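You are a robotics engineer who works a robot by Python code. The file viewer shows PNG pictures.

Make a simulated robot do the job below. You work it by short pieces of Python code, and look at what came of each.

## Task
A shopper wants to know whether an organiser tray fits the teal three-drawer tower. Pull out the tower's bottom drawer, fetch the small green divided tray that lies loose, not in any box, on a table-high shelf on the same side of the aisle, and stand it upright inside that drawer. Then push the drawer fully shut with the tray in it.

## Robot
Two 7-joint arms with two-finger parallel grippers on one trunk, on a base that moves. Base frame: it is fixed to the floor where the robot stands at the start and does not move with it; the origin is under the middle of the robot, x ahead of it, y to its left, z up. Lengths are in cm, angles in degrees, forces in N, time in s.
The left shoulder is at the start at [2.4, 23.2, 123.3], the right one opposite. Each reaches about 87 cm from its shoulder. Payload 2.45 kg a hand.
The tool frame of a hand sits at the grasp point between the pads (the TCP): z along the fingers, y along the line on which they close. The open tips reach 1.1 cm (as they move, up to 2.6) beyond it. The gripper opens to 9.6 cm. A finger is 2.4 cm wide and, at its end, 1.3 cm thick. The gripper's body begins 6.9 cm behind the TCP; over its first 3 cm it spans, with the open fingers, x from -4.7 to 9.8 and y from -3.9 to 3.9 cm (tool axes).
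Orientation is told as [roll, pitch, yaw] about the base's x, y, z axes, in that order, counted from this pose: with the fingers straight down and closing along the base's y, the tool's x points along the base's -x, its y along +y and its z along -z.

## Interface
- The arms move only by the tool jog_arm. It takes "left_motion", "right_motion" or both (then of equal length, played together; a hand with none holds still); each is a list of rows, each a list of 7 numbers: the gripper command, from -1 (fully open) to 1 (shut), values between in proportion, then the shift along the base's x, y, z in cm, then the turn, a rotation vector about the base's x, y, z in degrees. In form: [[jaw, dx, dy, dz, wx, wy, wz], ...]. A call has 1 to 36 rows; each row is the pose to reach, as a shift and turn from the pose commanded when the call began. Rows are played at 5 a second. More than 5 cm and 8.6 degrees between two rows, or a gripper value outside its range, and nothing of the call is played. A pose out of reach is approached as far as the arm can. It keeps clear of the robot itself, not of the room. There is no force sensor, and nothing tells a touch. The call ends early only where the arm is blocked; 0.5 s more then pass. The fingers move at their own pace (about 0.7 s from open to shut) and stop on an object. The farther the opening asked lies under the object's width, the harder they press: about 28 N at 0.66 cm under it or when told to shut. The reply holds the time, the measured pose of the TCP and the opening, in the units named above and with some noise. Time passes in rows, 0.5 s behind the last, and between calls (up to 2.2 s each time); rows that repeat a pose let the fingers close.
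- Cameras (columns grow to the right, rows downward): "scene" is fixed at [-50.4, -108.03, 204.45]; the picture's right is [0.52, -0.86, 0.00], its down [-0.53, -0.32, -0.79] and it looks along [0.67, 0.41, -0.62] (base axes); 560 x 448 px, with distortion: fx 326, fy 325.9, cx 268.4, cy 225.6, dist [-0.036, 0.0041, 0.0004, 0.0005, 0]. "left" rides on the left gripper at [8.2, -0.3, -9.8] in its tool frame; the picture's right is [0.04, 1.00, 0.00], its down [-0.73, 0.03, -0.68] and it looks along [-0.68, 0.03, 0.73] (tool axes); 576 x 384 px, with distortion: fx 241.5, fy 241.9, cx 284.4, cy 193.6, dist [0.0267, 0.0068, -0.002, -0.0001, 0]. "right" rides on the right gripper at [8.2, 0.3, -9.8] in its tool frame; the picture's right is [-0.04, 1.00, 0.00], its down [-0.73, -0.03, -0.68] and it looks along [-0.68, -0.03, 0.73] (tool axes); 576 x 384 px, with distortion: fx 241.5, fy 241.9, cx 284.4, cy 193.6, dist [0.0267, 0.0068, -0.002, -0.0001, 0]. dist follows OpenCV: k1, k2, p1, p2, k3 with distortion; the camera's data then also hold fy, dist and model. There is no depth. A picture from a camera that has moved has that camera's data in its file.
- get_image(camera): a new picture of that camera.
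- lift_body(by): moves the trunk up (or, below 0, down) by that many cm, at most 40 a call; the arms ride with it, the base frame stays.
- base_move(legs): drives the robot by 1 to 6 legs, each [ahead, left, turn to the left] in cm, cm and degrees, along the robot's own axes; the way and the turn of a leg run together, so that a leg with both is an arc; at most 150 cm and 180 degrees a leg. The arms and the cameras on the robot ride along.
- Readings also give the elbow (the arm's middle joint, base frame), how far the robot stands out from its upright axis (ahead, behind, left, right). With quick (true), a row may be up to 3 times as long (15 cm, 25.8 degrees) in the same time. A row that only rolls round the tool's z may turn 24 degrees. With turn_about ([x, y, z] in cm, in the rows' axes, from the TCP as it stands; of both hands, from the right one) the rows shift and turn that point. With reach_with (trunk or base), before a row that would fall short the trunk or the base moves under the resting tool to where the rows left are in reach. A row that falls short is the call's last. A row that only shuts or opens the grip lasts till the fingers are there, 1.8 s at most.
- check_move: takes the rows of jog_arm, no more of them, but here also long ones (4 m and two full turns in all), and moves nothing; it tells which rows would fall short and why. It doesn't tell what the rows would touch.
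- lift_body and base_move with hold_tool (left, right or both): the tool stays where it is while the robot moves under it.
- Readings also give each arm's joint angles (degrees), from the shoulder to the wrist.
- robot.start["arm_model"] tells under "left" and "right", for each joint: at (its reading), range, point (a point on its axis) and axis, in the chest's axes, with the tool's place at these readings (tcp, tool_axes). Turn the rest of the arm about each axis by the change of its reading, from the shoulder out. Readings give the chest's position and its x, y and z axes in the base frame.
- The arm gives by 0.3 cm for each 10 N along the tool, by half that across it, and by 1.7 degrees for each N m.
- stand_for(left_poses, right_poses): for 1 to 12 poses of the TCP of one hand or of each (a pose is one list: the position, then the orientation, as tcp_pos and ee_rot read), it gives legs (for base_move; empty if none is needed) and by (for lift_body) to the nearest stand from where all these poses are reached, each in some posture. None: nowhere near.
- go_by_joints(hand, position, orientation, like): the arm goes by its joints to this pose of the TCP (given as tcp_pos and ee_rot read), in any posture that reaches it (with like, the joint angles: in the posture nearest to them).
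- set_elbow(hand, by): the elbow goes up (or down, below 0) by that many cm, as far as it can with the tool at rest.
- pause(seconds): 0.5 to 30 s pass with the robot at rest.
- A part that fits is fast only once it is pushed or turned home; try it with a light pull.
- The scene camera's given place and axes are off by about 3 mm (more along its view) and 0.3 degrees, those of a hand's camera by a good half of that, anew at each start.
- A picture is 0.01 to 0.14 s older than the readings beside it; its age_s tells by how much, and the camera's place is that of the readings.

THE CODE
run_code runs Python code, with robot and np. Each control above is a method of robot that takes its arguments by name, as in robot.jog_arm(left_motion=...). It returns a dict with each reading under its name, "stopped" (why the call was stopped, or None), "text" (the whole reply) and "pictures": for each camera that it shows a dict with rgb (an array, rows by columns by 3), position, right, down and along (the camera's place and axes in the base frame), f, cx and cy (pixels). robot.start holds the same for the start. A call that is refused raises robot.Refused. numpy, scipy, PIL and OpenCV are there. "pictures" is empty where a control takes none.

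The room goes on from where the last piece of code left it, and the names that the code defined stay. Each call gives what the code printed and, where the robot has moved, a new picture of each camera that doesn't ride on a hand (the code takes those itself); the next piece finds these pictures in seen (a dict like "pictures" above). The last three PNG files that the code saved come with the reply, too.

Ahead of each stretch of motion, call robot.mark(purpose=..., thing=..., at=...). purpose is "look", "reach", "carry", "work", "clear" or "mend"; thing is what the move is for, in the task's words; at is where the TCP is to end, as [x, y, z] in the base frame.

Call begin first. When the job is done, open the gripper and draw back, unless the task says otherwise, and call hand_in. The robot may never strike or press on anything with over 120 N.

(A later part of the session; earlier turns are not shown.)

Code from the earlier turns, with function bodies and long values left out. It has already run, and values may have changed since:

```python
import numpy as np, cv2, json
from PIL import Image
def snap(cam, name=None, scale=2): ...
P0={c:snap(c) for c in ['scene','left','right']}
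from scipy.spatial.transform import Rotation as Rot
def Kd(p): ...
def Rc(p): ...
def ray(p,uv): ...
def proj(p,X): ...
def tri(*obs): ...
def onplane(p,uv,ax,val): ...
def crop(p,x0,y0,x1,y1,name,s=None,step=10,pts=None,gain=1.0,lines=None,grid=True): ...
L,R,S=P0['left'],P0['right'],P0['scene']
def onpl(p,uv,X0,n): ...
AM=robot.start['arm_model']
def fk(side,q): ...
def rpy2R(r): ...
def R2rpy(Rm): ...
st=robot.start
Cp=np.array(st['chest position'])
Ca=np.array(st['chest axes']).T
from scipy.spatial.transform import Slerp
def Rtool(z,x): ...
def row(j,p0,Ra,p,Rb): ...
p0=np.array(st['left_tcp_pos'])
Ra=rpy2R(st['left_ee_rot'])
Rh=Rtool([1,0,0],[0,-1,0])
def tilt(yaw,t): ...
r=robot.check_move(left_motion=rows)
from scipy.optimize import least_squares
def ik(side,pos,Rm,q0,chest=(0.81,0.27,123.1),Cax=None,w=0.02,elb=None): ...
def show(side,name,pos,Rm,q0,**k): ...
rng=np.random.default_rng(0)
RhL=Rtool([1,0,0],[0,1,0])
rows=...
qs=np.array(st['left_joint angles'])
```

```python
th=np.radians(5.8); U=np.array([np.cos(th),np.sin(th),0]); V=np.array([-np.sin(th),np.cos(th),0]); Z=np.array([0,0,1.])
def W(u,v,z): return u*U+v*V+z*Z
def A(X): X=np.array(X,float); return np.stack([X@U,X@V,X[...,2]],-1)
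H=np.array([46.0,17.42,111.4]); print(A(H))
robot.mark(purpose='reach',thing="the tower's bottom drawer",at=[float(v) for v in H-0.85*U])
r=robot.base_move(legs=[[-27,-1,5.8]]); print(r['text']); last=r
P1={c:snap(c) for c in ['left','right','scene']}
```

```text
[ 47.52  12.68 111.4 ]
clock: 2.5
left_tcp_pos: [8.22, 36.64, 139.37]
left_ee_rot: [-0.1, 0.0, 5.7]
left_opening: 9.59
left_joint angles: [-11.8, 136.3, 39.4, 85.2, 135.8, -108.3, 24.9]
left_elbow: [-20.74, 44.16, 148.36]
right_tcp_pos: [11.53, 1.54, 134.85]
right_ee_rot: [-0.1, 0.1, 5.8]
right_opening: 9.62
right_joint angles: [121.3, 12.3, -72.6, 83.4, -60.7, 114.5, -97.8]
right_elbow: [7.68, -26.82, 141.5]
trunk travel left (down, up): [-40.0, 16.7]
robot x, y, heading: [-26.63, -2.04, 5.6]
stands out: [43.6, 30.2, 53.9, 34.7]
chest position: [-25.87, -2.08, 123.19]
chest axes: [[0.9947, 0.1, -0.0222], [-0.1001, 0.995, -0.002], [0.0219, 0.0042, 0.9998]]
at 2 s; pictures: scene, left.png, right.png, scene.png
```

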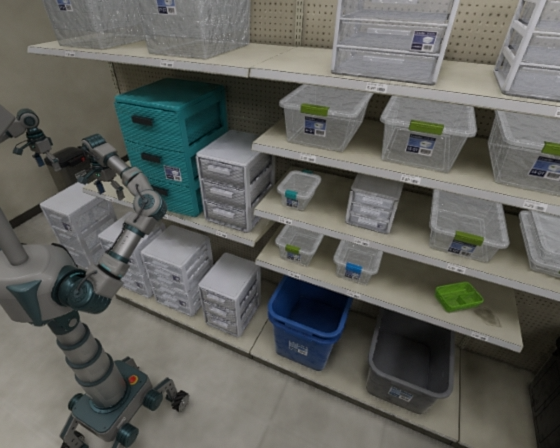

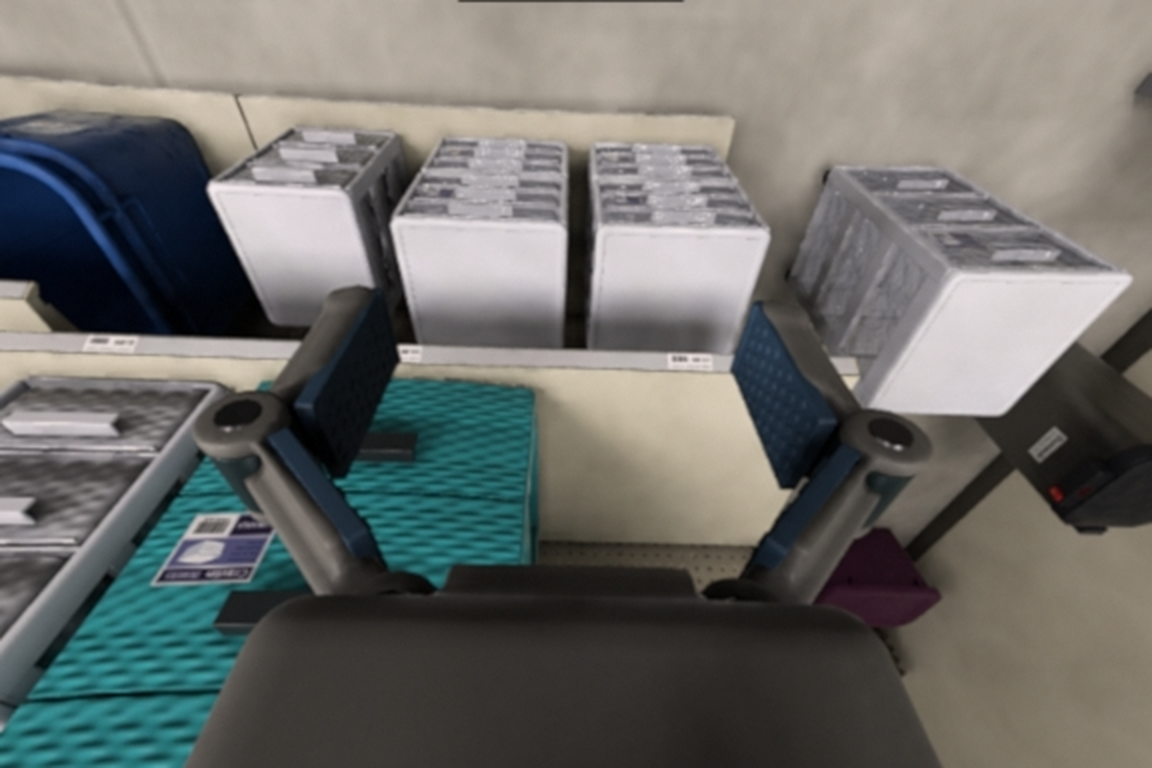

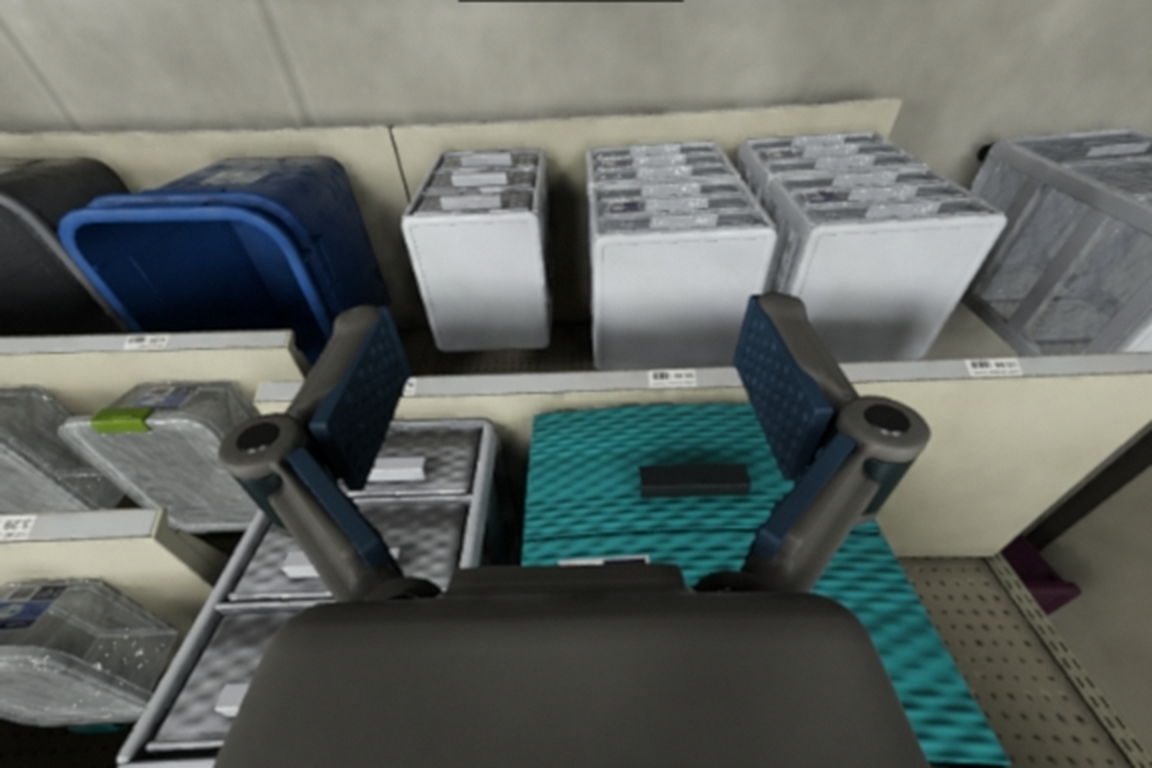

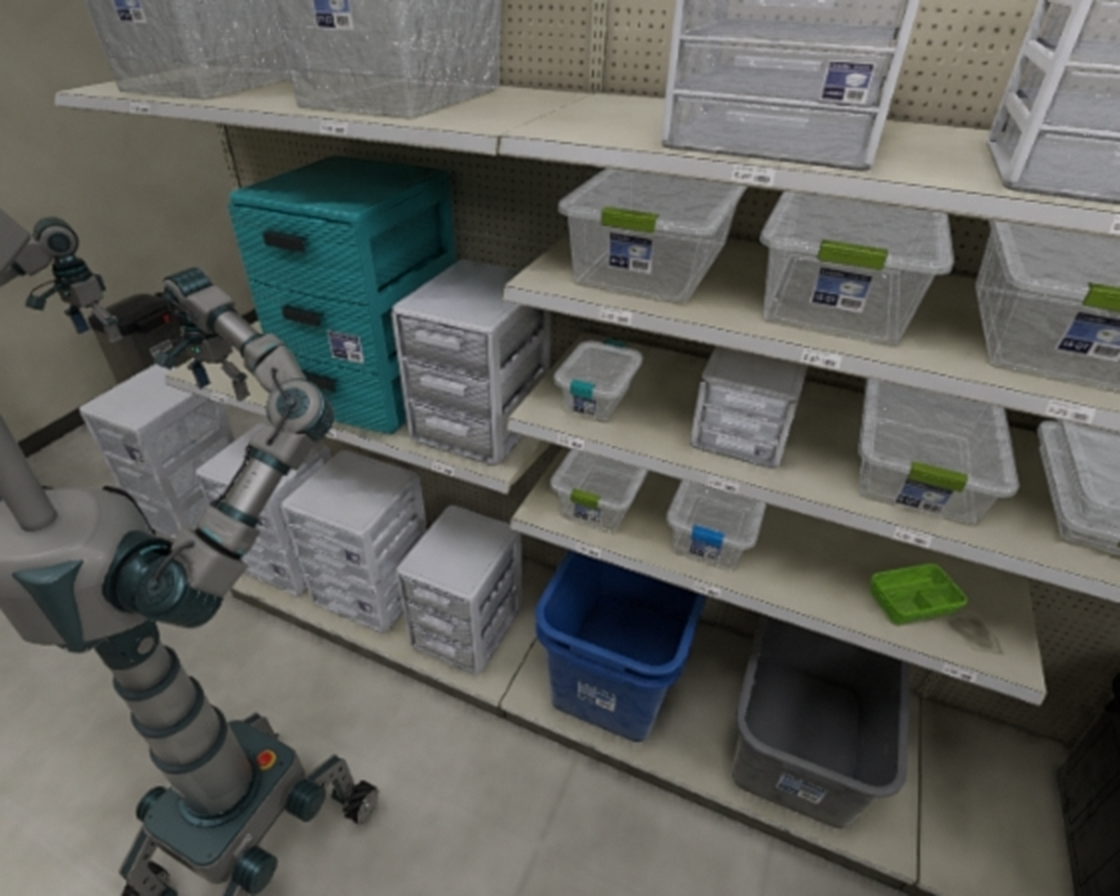

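```python
HP=np.array([[45.39,23.42,109.93],[45.36,23.38,112.72],[47.32,23.7,112.72],[46.49,11.5,110.25],[46.63,11.45,112.73],[48.56,11.7,112.87]])
crop(P1['right'],250,175,420,290,'a.png',gain=1.8,pts=proj(P1['right'],HP),grid=False)
crop(P1['scene'],105,70,240,230,'b.png',gain=1.8,pts=proj(P1['scene'],HP),grid=False)
crop(P1['left'],120,165,330,300,'c.png',gain=1.8,pts=proj(P1['left'],HP),grid=False)
for uv in [(225,86),(165,77.5),(114.5,96.5),(181,104)]: print(A(onplane(S,uv,2,158.3)))
print('back of shelf', A(onplane(P1['left'],(300,271),2,97.2)), A(onplane(P1['right'],(470,278),2,97.2)),A(onplane(L,(330,221),2,97.2)))
```

```text
[ 86.87  -7.94 158.3 ]
[ 88.1   31.86 158.3 ]
[ 50.43  31.15 158.3 ]
[ 54.12  -5.19 158.3 ]
back of shelf [94.81 45.33 97.2 ] [93.54 67.68 97.2 ] [94.8  42.94 97.2 ]
at 2 s; pictures: a.png, b.png, c.png
```

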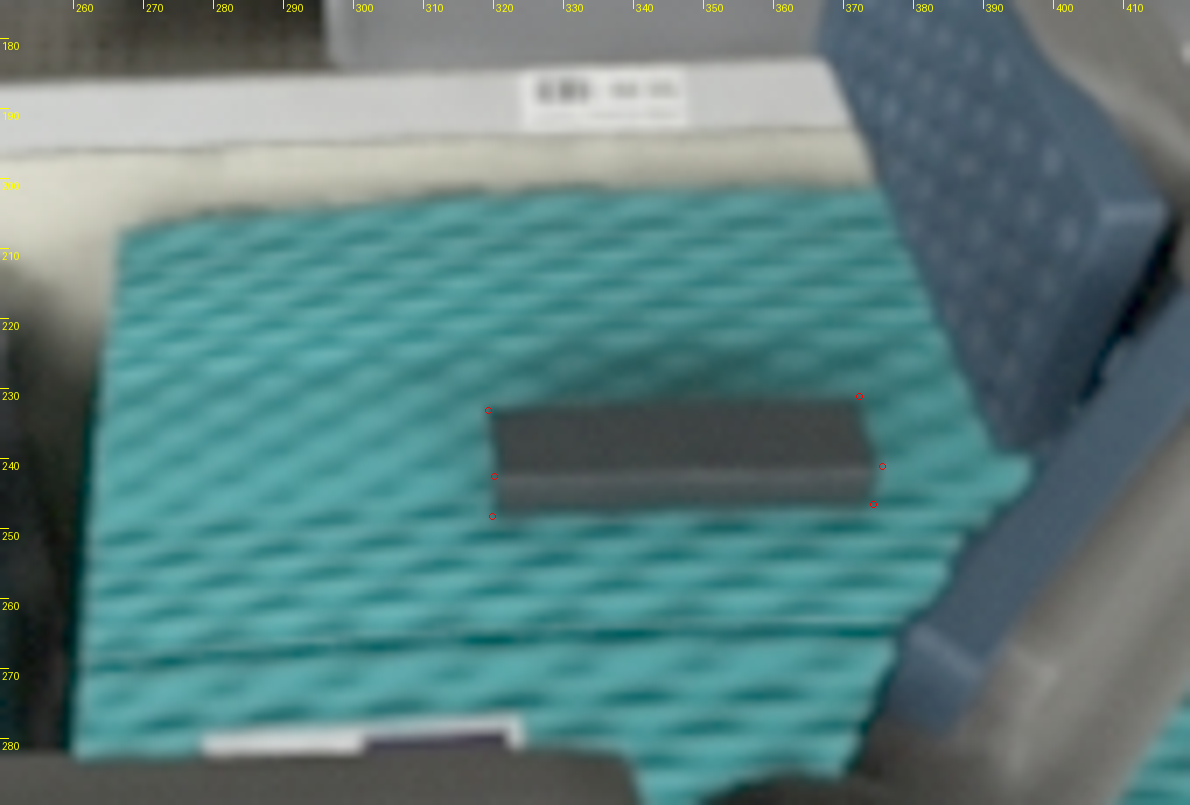

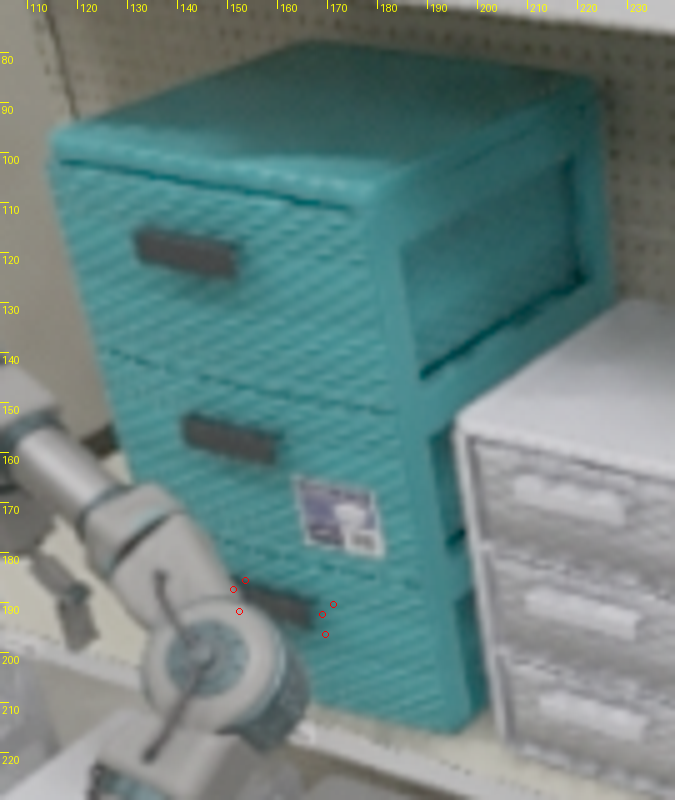

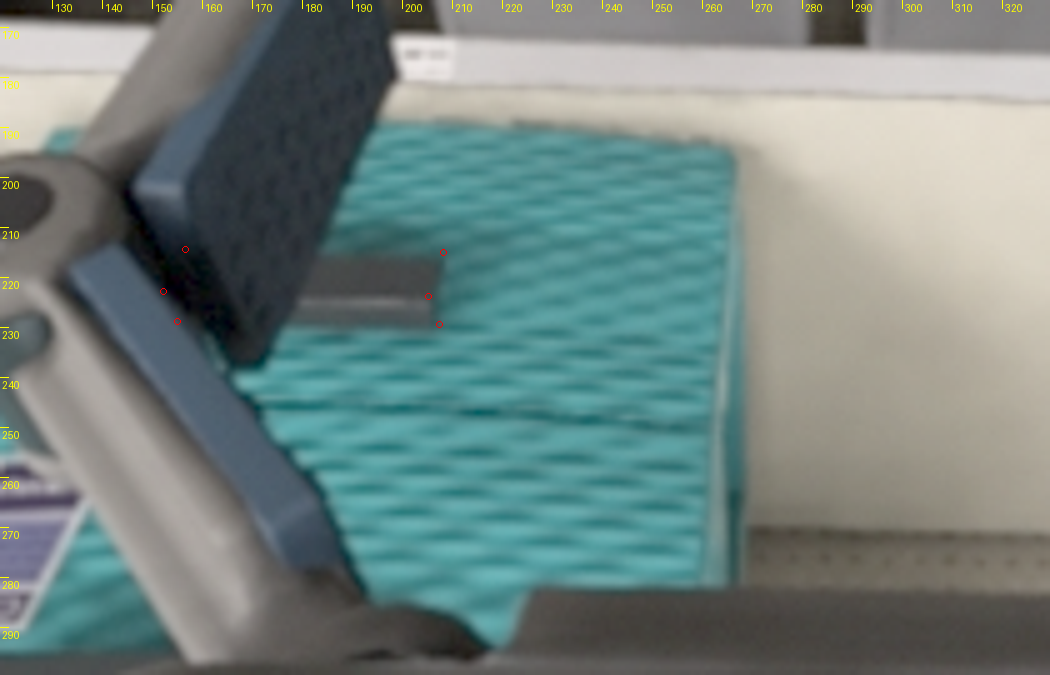

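```python
RH=Rtool(U,V)
def chest(r): return dict(chest=np.array(r['chest position']),Cax=np.array(r['chest axes']).T)
pre=W(33.5,12.68,111.4)
q=show('left','pre',pre,RH,[50,30,-55,115,-25,-65,-20],w=0.001,elb=104,**chest(last))
try:
    r=robot.go_by_joints(hand='left',position=[float(v) for v in pre],orientation=[float(v) for v in R2rpy(RH)],like=[float(v) for v in q]); print(r['text']); last=r
    P2={c:snap(c) for c in ['left','right']}
except robot.Refused as e: print('refused',e)
```

```text
pre        [ 48.  34. -60. 115. -24. -69. -18.] err 0.00 elb [ -5.  40. 104.] wr [ 11.  14. 111.]
clock: 8.0
left_tcp_pos: [31.95, 15.98, 111.46]
left_ee_rot: [90.0, -0.3, -84.4]
left_opening: 9.59
left_joint angles: [80.2, 38.7, -98.2, 116.1, -16.4, -79.3, 10.0]
left_elbow: [-0.54, 42.93, 117.83]
right_tcp_pos: [11.49, 1.52, 134.86]
right_ee_rot: [-0.1, 0.1, 5.7]
right_opening: 9.62
right_joint angles: [121.2, 12.2, -72.7, 83.7, -60.7, 114.3, -97.5]
right_elbow: [7.44, -26.87, 141.58]
trunk travel left (down, up): [-40.0, 16.7]
robot x, y, heading: [-26.63, -2.04, 5.6]
stands out: [61.4, 30.1, 49.2, 34.8]
chest position: [-25.84, -2.06, 123.47]
chest axes: [[0.9947, 0.1, -0.0222], [-0.1, 0.995, -0.0011], [0.0219, 0.0033, 0.9998]]
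at 8 s; pictures: scene, left.png, right.png
```

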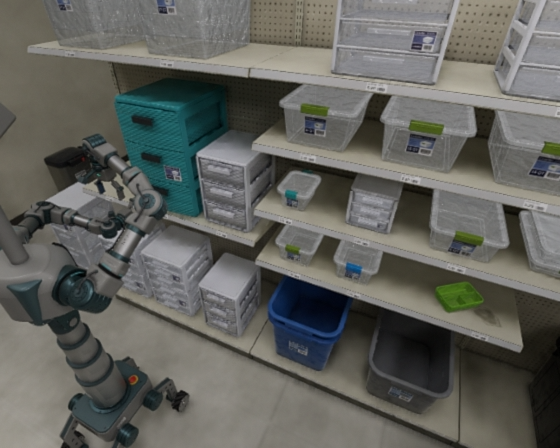

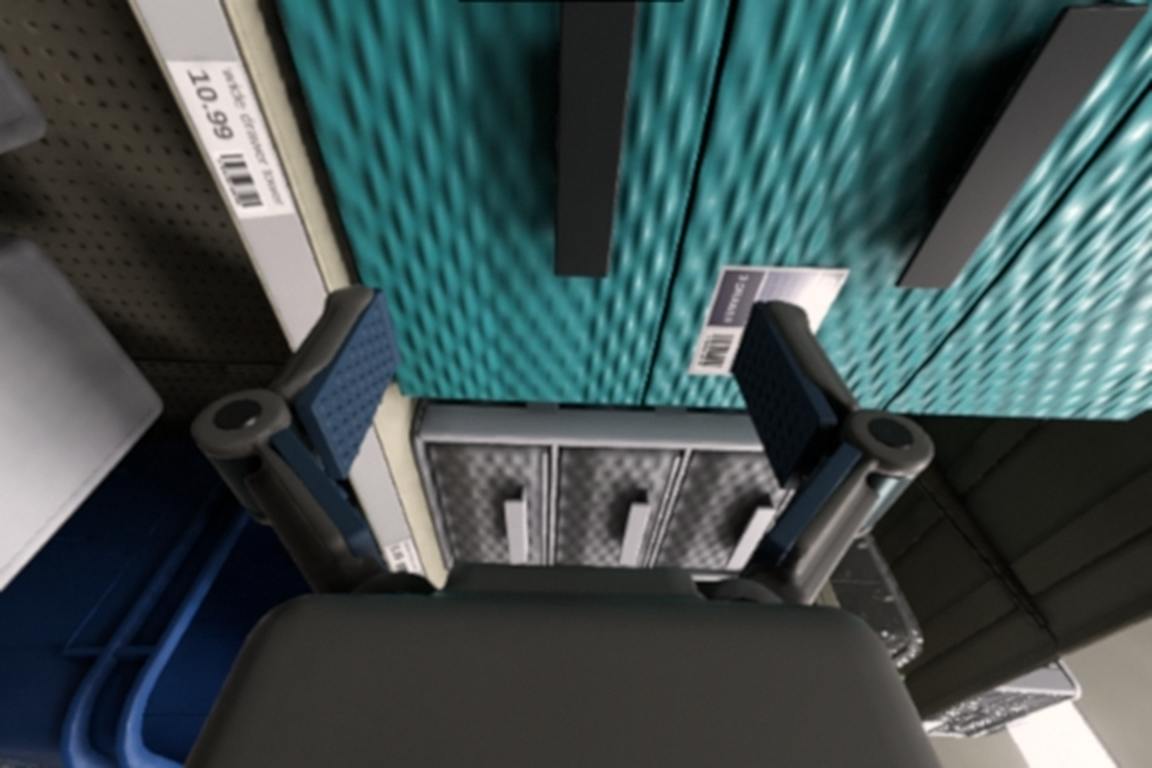

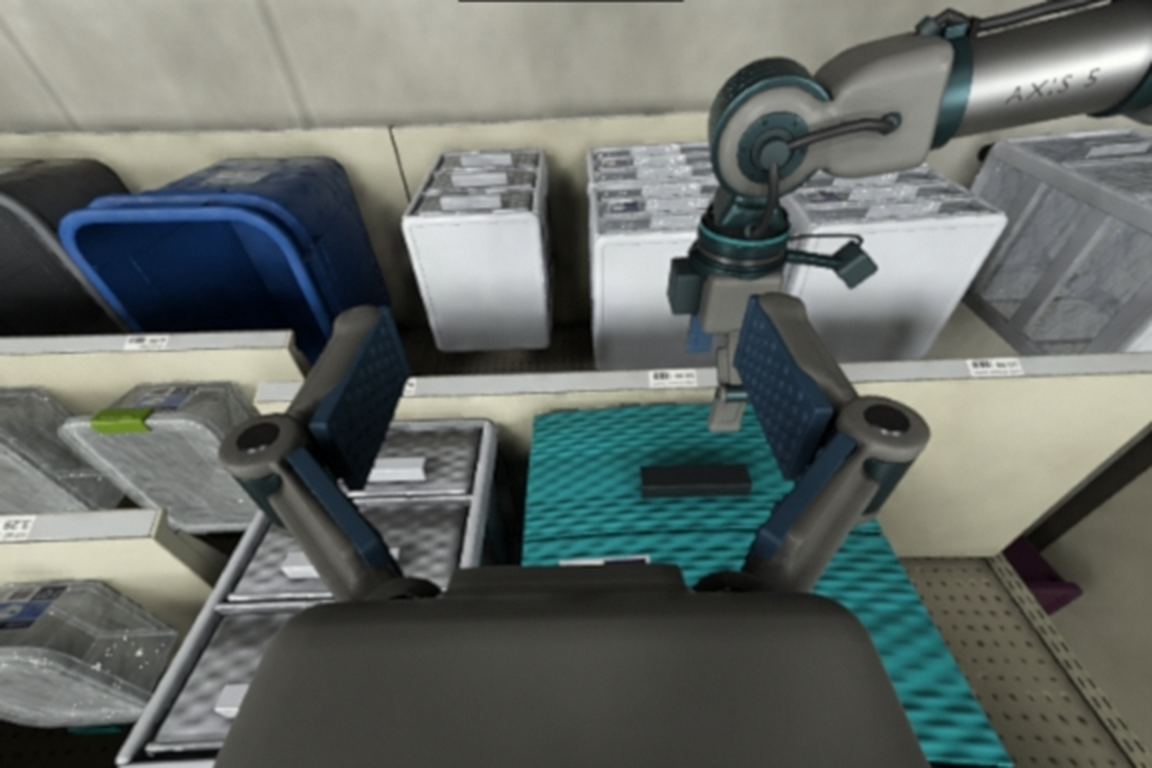

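```python
crop(P2['left'],240,0,360,190,'a.png',gain=1.8,pts=proj(P2['left'],HP),grid=False)
crop(P2['right'],320,0,480,230,'b.png',gain=1.3,grid=False)
crop(P2['left'],140,130,440,260,'c.png',gain=1.8,grid=False)
print(proj(P2['left'],HP))
for uv in [(278,137.5),(303.3,138),(281.5,5),(316.5,5)]:
    print(uv,A(onpl(P2['left'],uv,H,U)))
```

```text
[[268.62   1.63]
 [304.79   4.44]
 [303.51  -0.56]
 [271.61 140.98]
 [293.69 141.73]
 [294.44 132.68]]
(278, 137.5) [ 47.52   7.15 110.95]
(303.3, 138) [ 47.52   7.21 113.76]
(281.5, 5) [ 47.52  18.56 110.93]
(316.5, 5) [ 47.52  18.68 113.63]
at 8 s; pictures: a.png, b.png, c.png
```

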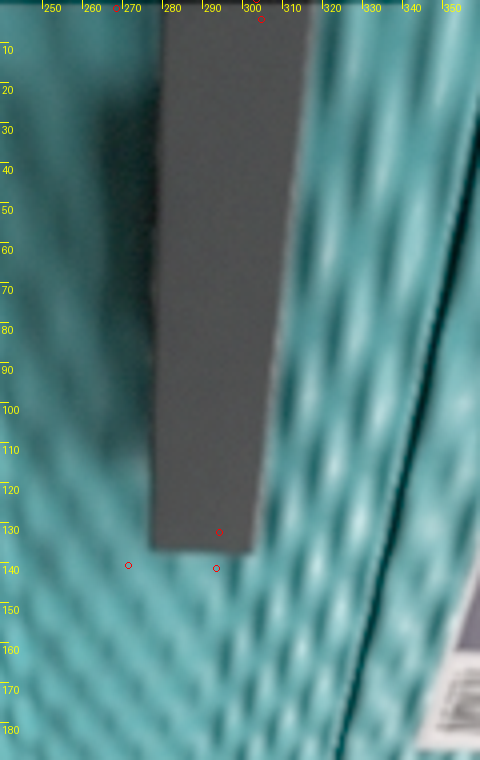

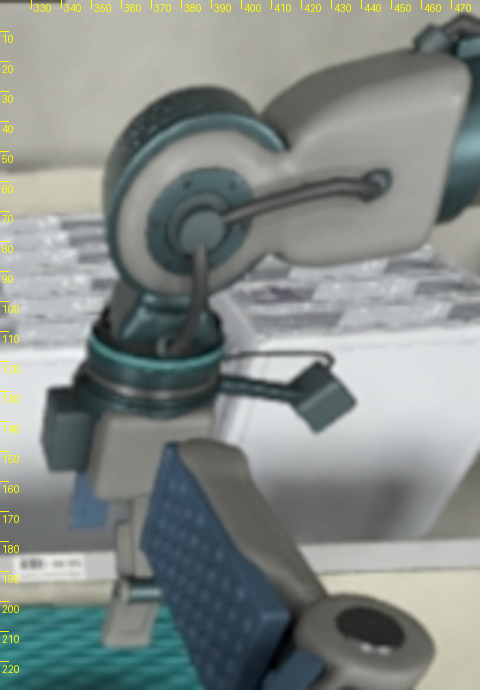

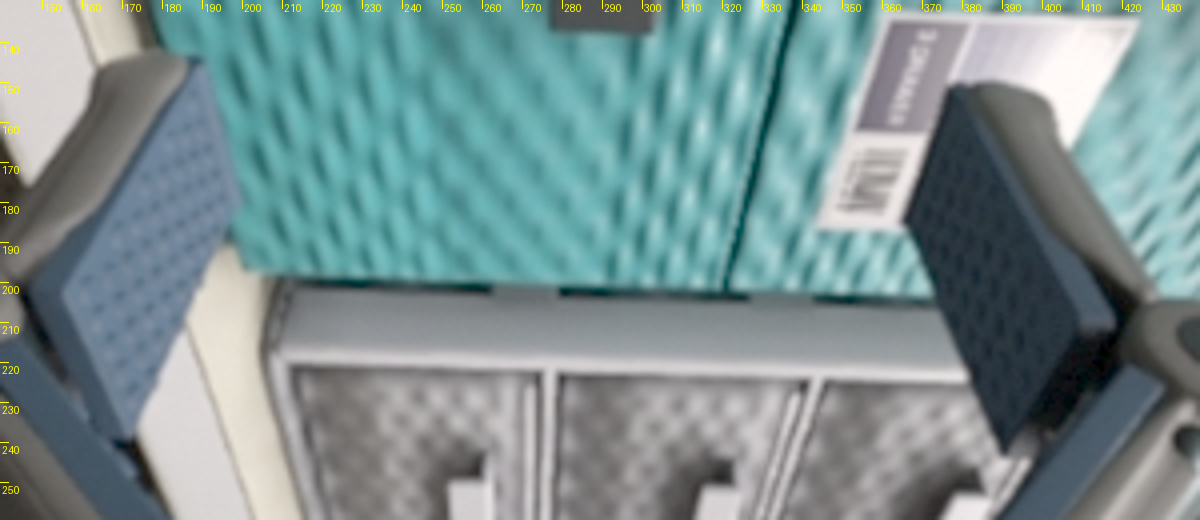

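```python
def toolcam(side):
    s=-1 if side=='left' else 1
    # mount from the start pictures
    p=P0[side];Rt=rpy2R(st[side+'_ee_rot']);t=np.array(st[side+'_tcp_pos'])
    q=dict(p);q['position']=Rt.T@(np.array(p['position'])-t)
    for k in('right','down','along'):q[k]=Rt.T@np.array(p[k])
    return q
TL=toolcam('left');TR=toolcam('right')
print({k:TL[k] for k in('position','right','down','along')})
TL['position']=np.array([8.2,-0.3,-9.8]);TR['position']=np.array([8.2,0.3,-9.8])
for uv,y in [((190.5,145),-4.8),((199.5,179),-4.8),((378,151.5),4.8),((366,184.5),4.8),((156,202),-4.8),((173,239),-4.8),((409,211),4.8),((391,243),4.8)]:
    print(uv,onplane(TL,uv,1,y))
print(P2['left']['position'],P2['left']['right'],P2['left']['down'],P2['left']['along'])
print('tri -y lipbot',*tri((L,(132,97)),(R,(365,115.5)),(P2['left'],(278,137.5)),(P1['right'],(319.5,233))))
print('tri -y topfront',*tri((L,(124.5,104.5)),(R,(368.7,124)),(P2['left'],(303.3,138)),(P1['right'],(320.3,242.5))))
print('left only',*tri((L,(132,97)),(P2['left'],(278,137.5))),*tri((L,(124.5,104.5)),(P2['left'],(303.3,138))))
```

```text
{'position': array([ 8.21, -0.32, -9.89]), 'right': array([0.04, 1.  , 0.  ]), 'down': array([-0.73,  0.03, -0.68]), 'along': array([-0.68,  0.03,  0.73])}
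(190.5, 145) [ 1.43 -4.8   0.9 ]
(199.5, 179) [-0.8  -4.8   0.91]
(378, 151.5) [1.45 4.8  0.86]
(366, 184.5) [-0.81  4.8   0.88]
(156, 202) [ 1.65 -4.8  -3.41]
(173, 239) [-0.62 -4.8  -3.41]
(409, 211) [ 1.48  4.8  -3.35]
(391, 243) [-0.59  4.8  -3.37]
[ 21.41  23.23 111.04] [-0.    0.04  1.  ] [-0.6  -0.8   0.03] [ 0.8  -0.6   0.03]
tri -y lipbot [ 46.35  11.64 110.62] [array([-0.5,  0.2]), array([1.8, 0.1]), array([-3.,  3.]), array([0.6, 1.1])]
tri -y topfront [ 46.39  11.61 113.28] [array([-1.4, -0.2]), array([2.5, 0.4]), array([-4.5,  3.6]), array([1. , 1.5])]
left only [ 46.19  12.01 110.98] [array([0.5, 0.1]), array([0.2, 0.6])] [ 46.21  12.11 113.73] [array([0.2, 0. ]), array([0.1, 0.2])]
at 8 s; pictures: none, as the robot has not moved
```

```python
cmd={}
def sync(r,sides=('left','right')):
    for s in sides: cmd[s]=(np.array(r[s+'_tcp_pos'],float),rpy2R(r[s+'_ee_rot']))
sync(last); cmd['left']=(pre.copy(),RH.copy())
def jaw(w): return float(np.clip(1-2*w/9.6,-1,1))
def plan(side,wps,j0,vmax=3.5,wmax=7.0,blend=0.0,nmin=2,start=None,ease=True):
    """wps: list of (pos,R,jaw); gives absolute poses on a smooth path"""
    ps,Rs=start or cmd[side]
    Pn=[np.array(ps,float)]+[np.array(w[0],float) for w in wps]; Rn=[Rs]+[w[1] for w in wps]; Jn=[j0]+[w[2] for w in wps]
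    c=[0]
    for i in range(len(wps)):
        c.append(c[-1]+max(np.linalg.norm(Pn[i+1]-Pn[i])/vmax,np.degrees(Rot.from_matrix(Rn[i+1]@Rn[i].T).magnitude())/wmax,1e-3))
    c=np.array(c);T=c[-1];sl=Slerp(c,Rot.from_matrix(Rn));Pn=np.array(Pn)
    def at(s):
        b=min(blend,s,T-s)
        ss=np.clip(s+np.linspace(-b,b,9),0,T)
        return np.array([np.interp(ss,c,Pn[:,k]).mean() for k in range(3)]),sl(ss).mean().as_matrix(),float(np.interp(s,c,Jn))
    n=max(nmin,int(np.ceil(T+(1.4 if ease else 0))))
    w=np.ones(n)
    if ease:
        w[0]=0.55; w[-1]=0.35
        if n>3: w[-2]=0.75
    s=np.cumsum(w)/w.sum()*T
    return [at(min(x,T)) for x in s]
def rows_of(side,poses,start=None):
    ps,Rs=start or cmd[side]
    return [row(j,ps,Rs,p,Rm) for p,Rm,j in poses]
def go(side,poses,**k):
    global last
    r=robot.jog_arm(**{side+'_motion':rows_of(side,poses)},**k); last=r
    cmd[side]=(np.array(poses[-1][0]),poses[-1][1])
    print('stopped:',r['stopped']); print(r['text']); print('uvz',side,A(r[side+'_tcp_pos']),'cmd',A(cmd[side][0]))
    return r
def chk(side,poses):
    print(robot.check_move(**{side+'_motion':rows_of(side,poses)})['text'])
G=W(46.2,13.1,112.3)
chk('left',[(G,RH,0),(G-24*U,RH,0),(G-29*U,RH,0)])
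robot.mark(purpose='reach',thing="the bottom drawer's handle",at=[float(v) for v in G])
go('left',plan('left',[(W(40,13.1,112.3),RH,jaw(6)),(G,RH,jaw(6))],-1,vmax=3,blend=0.7))
P3={c:snap(c) for c in ['left','right']}
```

```text
left hand would fall short: row 3 (row 3: joint 4 at its end (1 is at the shoulder); short by 0.9 cm and 0.0 degrees; the last pose is in reach with the trunk moved by 5.0 cm; with reach_with the robot looks for a place from which the rows are in reach)
stopped: None
clock: 9.7
left_tcp_pos: [44.57, 17.66, 112.31]
left_ee_rot: [89.9, -0.1, -84.3]
left_opening: 5.99
left_joint angles: [83.1, 30.3, -95.9, 88.7, -12.7, -59.8, 11.5]
left_elbow: [2.64, 38.78, 118.63]
right_tcp_pos: [11.5, 1.51, 134.86]
right_ee_rot: [-0.1, 0.1, 5.7]
right_opening: 9.62
right_joint angles: [121.5, 12.1, -72.5, 83.4, -60.5, 114.6, -97.5]
right_elbow: [7.25, -26.45, 141.35]
left joints allow a turn about the tool's z of: [220.0, -270.0]
trunk travel left (down, up): [-40.0, 16.7]
robot x, y, heading: [-26.63, -2.04, 5.6]
stands out: [75.1, 30.1, 45.1, 34.7]
chest position: [-25.68, -2.11, 123.17]
chest axes: [[0.9947, 0.1, -0.0234], [-0.1, 0.995, -0.0009], [0.0232, 0.0032, 0.9997]]
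uvz left [ 46.13  13.07 112.31] cmd [ 46.2  13.1 112.3]
at 10 s; pictures: scene, left.png, right.png
```

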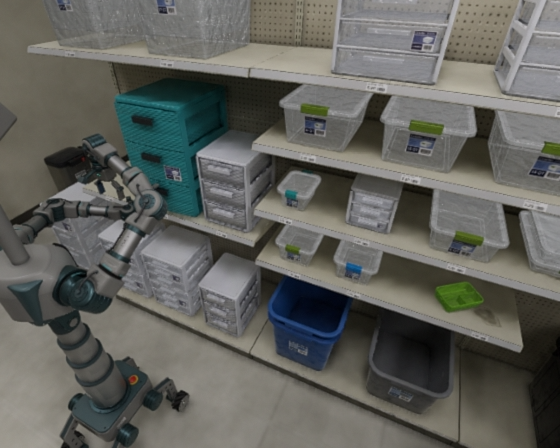

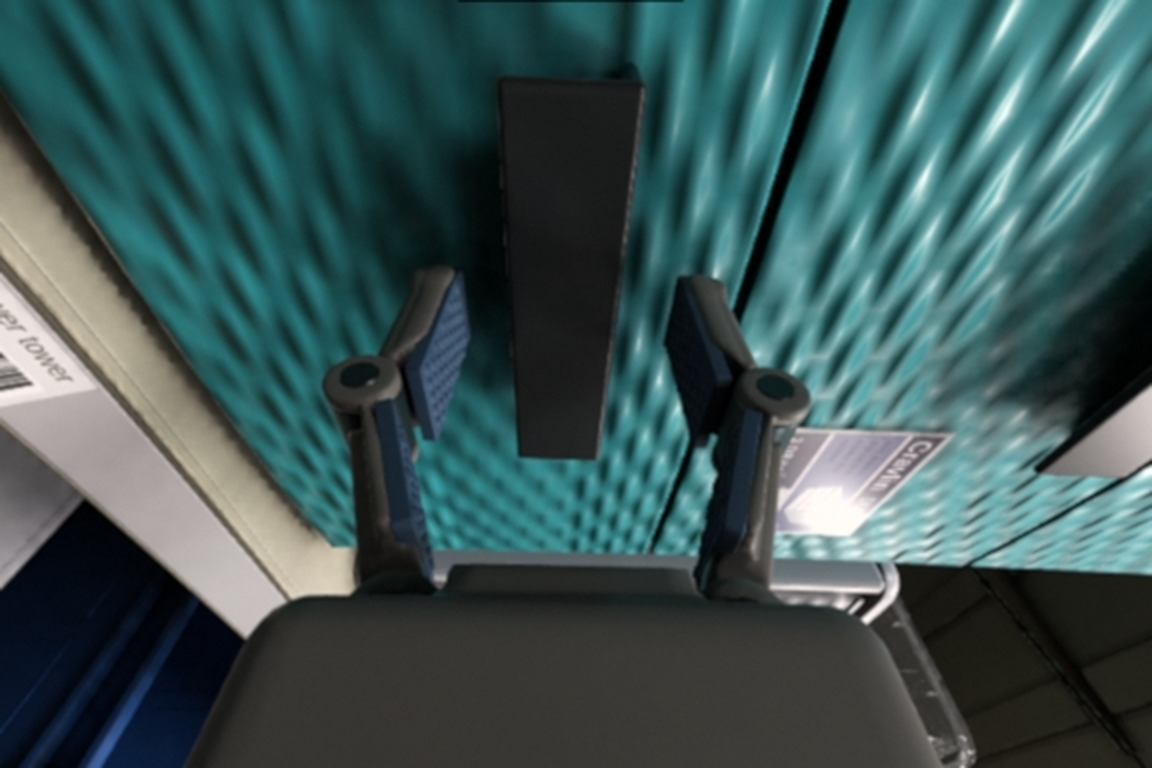

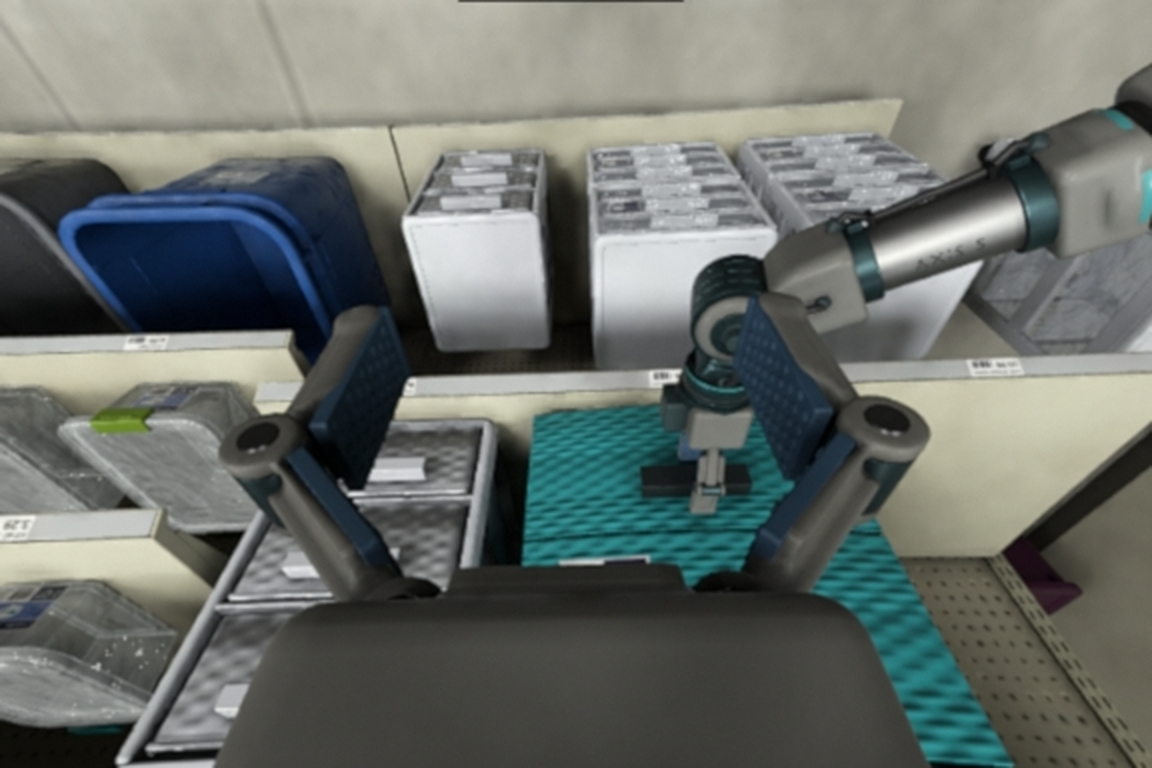

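```python
p3=P3['left']
crop(p3,190,20,390,250,'a.png',gain=2.0,grid=False)
a,e=tri((P2['left'],(278,137.5)),(p3,(259.5,228)));print(A(a),e)
a,e=tri((P2['left'],(303.3,138)),(p3,(298.5,229)));print(A(a),e)
a,e=tri((L,(207.5,93.3)),(p3,(249.5,39)));print(A(a),e)
a,e=tri((L,(203,100)),(p3,(321.5,42)));print(A(a),e)
for uv,y in [((229.5,136.5),-3),((235.5,169),-3),((339,139.5),3),((333,171),3)]:
    print(uv,onplane(TL,uv,1,y))
for uv in [(259.5,228),(298.5,229),(249.5,39),(321.5,42)]: print(onplane(TL,uv,2,1.2))
```

```text
[ 47.84   6.98 110.9 ] [array([-0.5, -0.1]), array([0.7, 0.1])]
[ 47.8    7.06 113.79] [array([-0., -0.]), array([0., 0.])]
[ 47.2   19.13 110.92] [array([0.6, 0. ]), array([0.7, 2.9])]
[ 47.14  19.15 113.7 ] [array([0.8, 0. ]), array([0.4, 3.3])]
(229.5, 136.5) [ 1.44 -3.    1.88]
(235.5, 169) [-1.1  -3.    2.34]
(339, 139.5) [1.36 3.   2.09]
(333, 171) [-0.67  3.    1.89]
[-5.44 -1.55  1.2 ]
[-5.44  1.25  1.2 ]
[ 6.06 -1.57  1.2 ]
[6.08 1.23 1.2 ]
at 10 s; pictures: a.png
```

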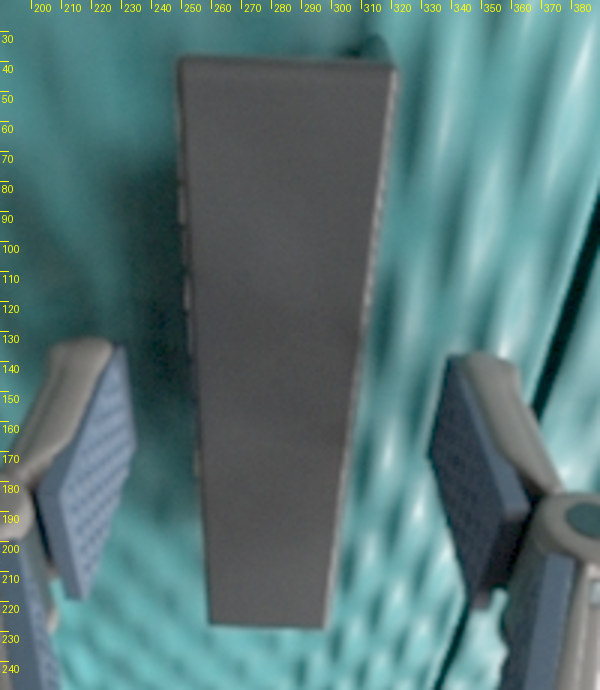

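```python
G2=W(46.6,13.1,112.22)
r=go('left',[(G2,RH,jaw(4.6)),(G2,RH,1.0)])
P4={c:robot.get_image(camera=c)['pictures'][c] for c in ['left']}
if 2.2<r['left_opening']<3.2:
    E=G2-23*U
    robot.mark(purpose='work',thing="the tower's bottom drawer",at=[float(v) for v in E])
    s=np.array([0.5,1.7,3.5,5.7,8,10.3,12.6,14.9,17,18.9,20.5,21.7,22.6,23])
    go('left',[(G2-d*U,RH,1.0) for d in s])
P5={c:snap(c) for c in ['left','right','scene']}
```

```text
stopped: None
clock: 10.5
left_tcp_pos: [45.08, 17.73, 112.29]
left_ee_rot: [90.1, 0.0, -84.3]
left_opening: 3.04
left_joint angles: [83.2, 29.7, -96.7, 87.3, -13.4, -59.2, 12.8]
left_elbow: [2.76, 38.37, 118.68]
right_tcp_pos: [11.54, 1.5, 134.84]
right_ee_rot: [-0.1, 0.1, 5.7]
right_opening: 9.62
right_joint angles: [121.3, 12.2, -72.6, 83.6, -60.6, 114.4, -97.5]
right_elbow: [7.31, -26.93, 141.42]
left joints allow a turn about the tool's z of: [220.0, -270.0]
trunk travel left (down, up): [-40.0, 16.7]
robot x, y, heading: [-26.63, -2.04, 5.6]
stands out: [75.9, 30.1, 44.9, 34.8]
chest position: [-25.63, -2.21, 123.28]
chest axes: [[0.9947, 0.1, -0.0231], [-0.1, 0.995, -0.0009], [0.0229, 0.0032, 0.9997]]
uvz left [ 46.64  13.08 112.29] cmd [ 46.6   13.1  112.22]
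stopped: None
clock: 13.5
left_tcp_pos: [22.18, 15.25, 112.26]
left_ee_rot: [90.6, 0.0, -84.2]
left_opening: 3.0
left_joint angles: [79.1, 42.3, -101.0, 135.2, -20.0, -95.1, 6.8]
left_elbow: [-2.03, 44.51, 117.1]
right_tcp_pos: [11.67, 1.49, 134.79]
right_ee_rot: [-0.1, 0.2, 5.7]
right_opening: 9.62
right_joint angles: [121.4, 12.1, -72.6, 83.4, -60.6, 114.5, -97.6]
right_elbow: [7.3, -26.81, 141.6]
left joints allow a turn about the tool's z of: [220.0, -260.0]
trunk travel left (down, up): [-40.0, 16.7]
robot x, y, heading: [-26.64, -2.04, 5.6]
stands out: [53.0, 30.1, 51.1, 34.9]
chest position: [-25.75, -2.29, 123.2]
chest axes: [[0.9947, 0.1, -0.0231], [-0.1, 0.995, -0.0001], [0.0229, 0.0024, 0.9997]]
uvz left [ 23.61  12.93 112.26] cmd [ 23.6   13.1  112.22]
at 14 s; pictures: scene, left.png, right.png, scene.png
```

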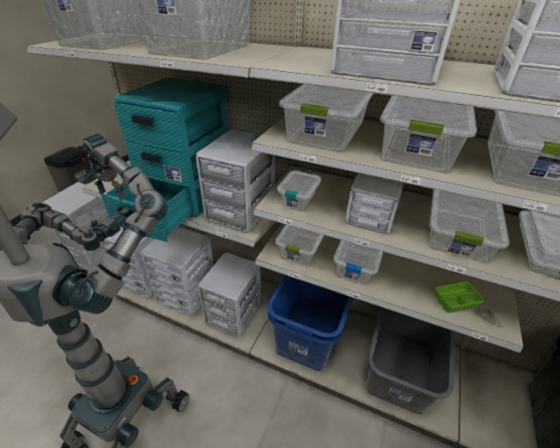

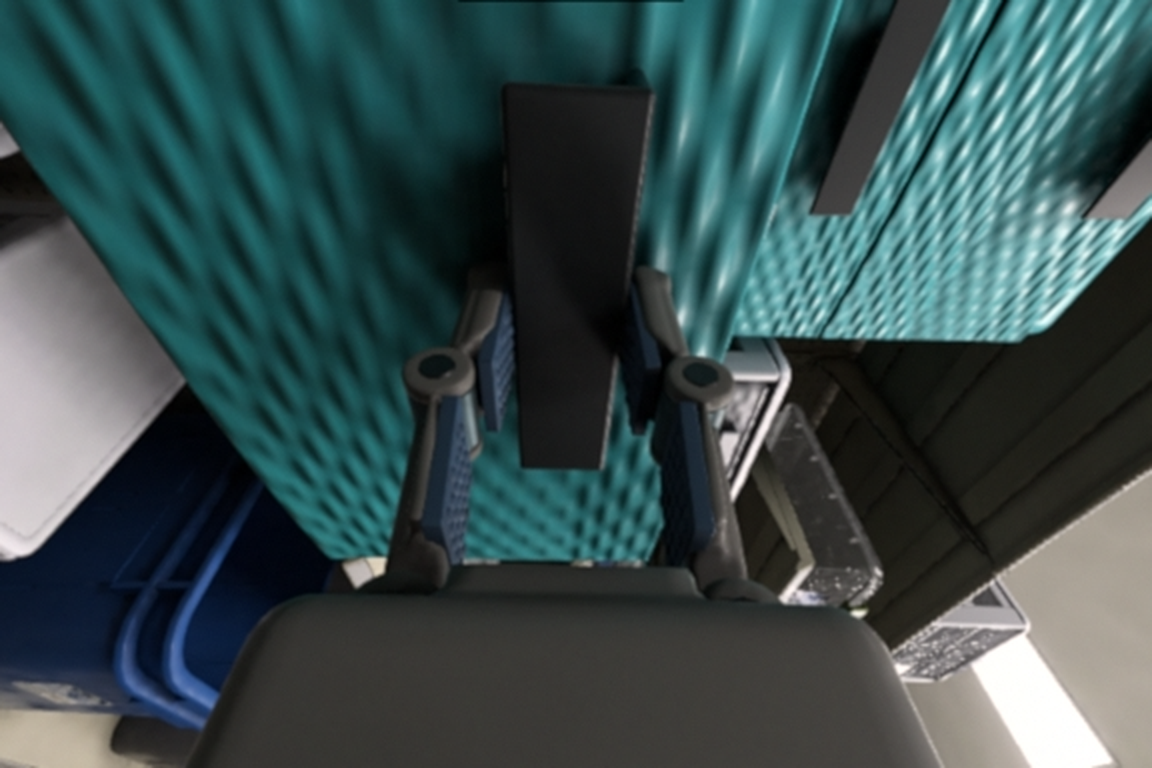

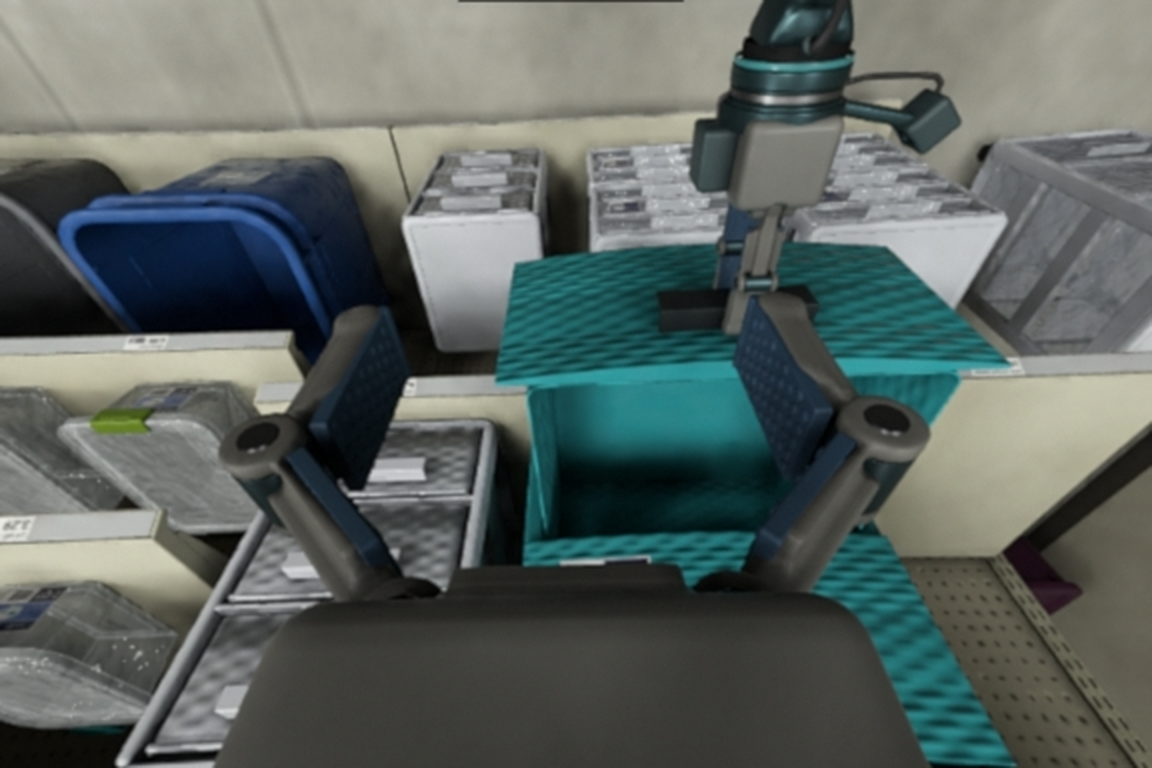

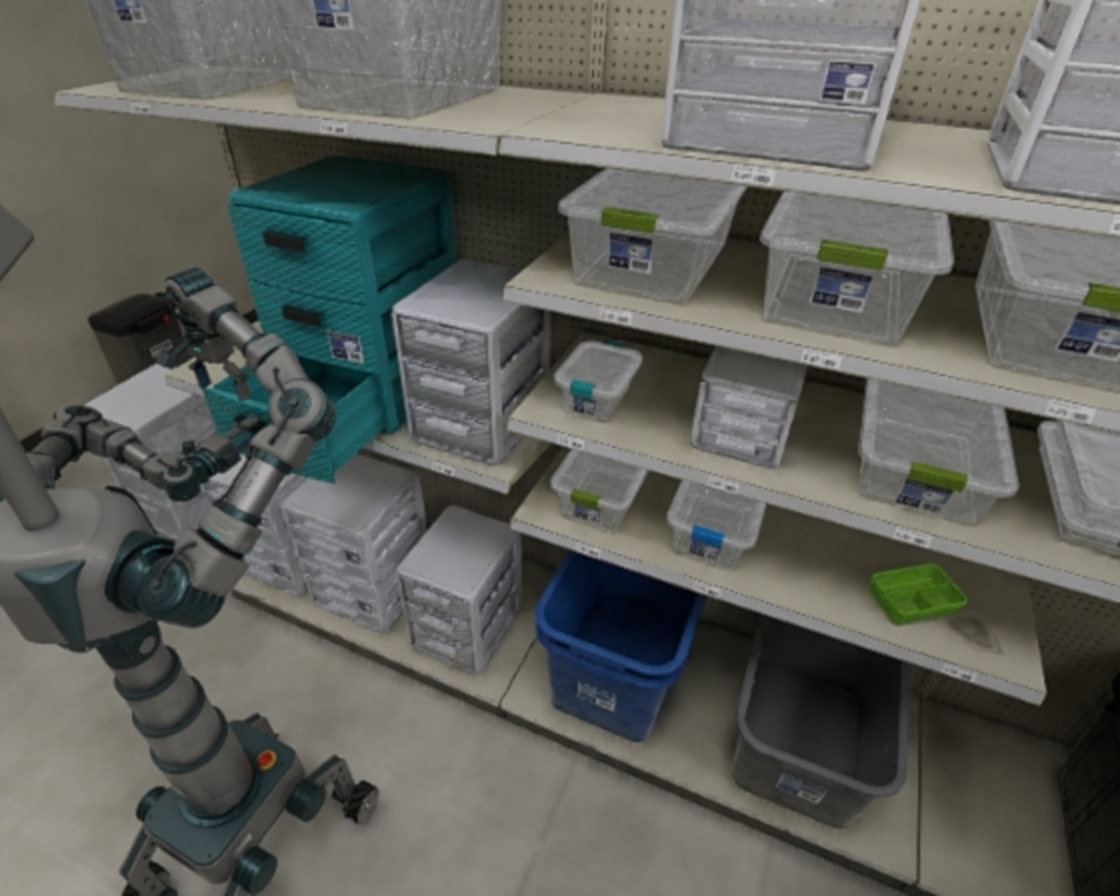

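```python
r5=P5['right']
crop(r5,235,110,520,300,'a.png',gain=1.9,grid=False)
crop(P5['scene'],90,150,220,250,'b.png',gain=1.7,grid=False)
d=np.abs(P5['scene']['rgb'].astype(int)-P1['scene']['rgb'].astype(int)).sum(2)
Image.fromarray(np.clip(d*2,0,255).astype(np.uint8)).resize((1120,896)).save('c.png')
```

```text
at 14 s; pictures: a.png, b.png, c.png
```

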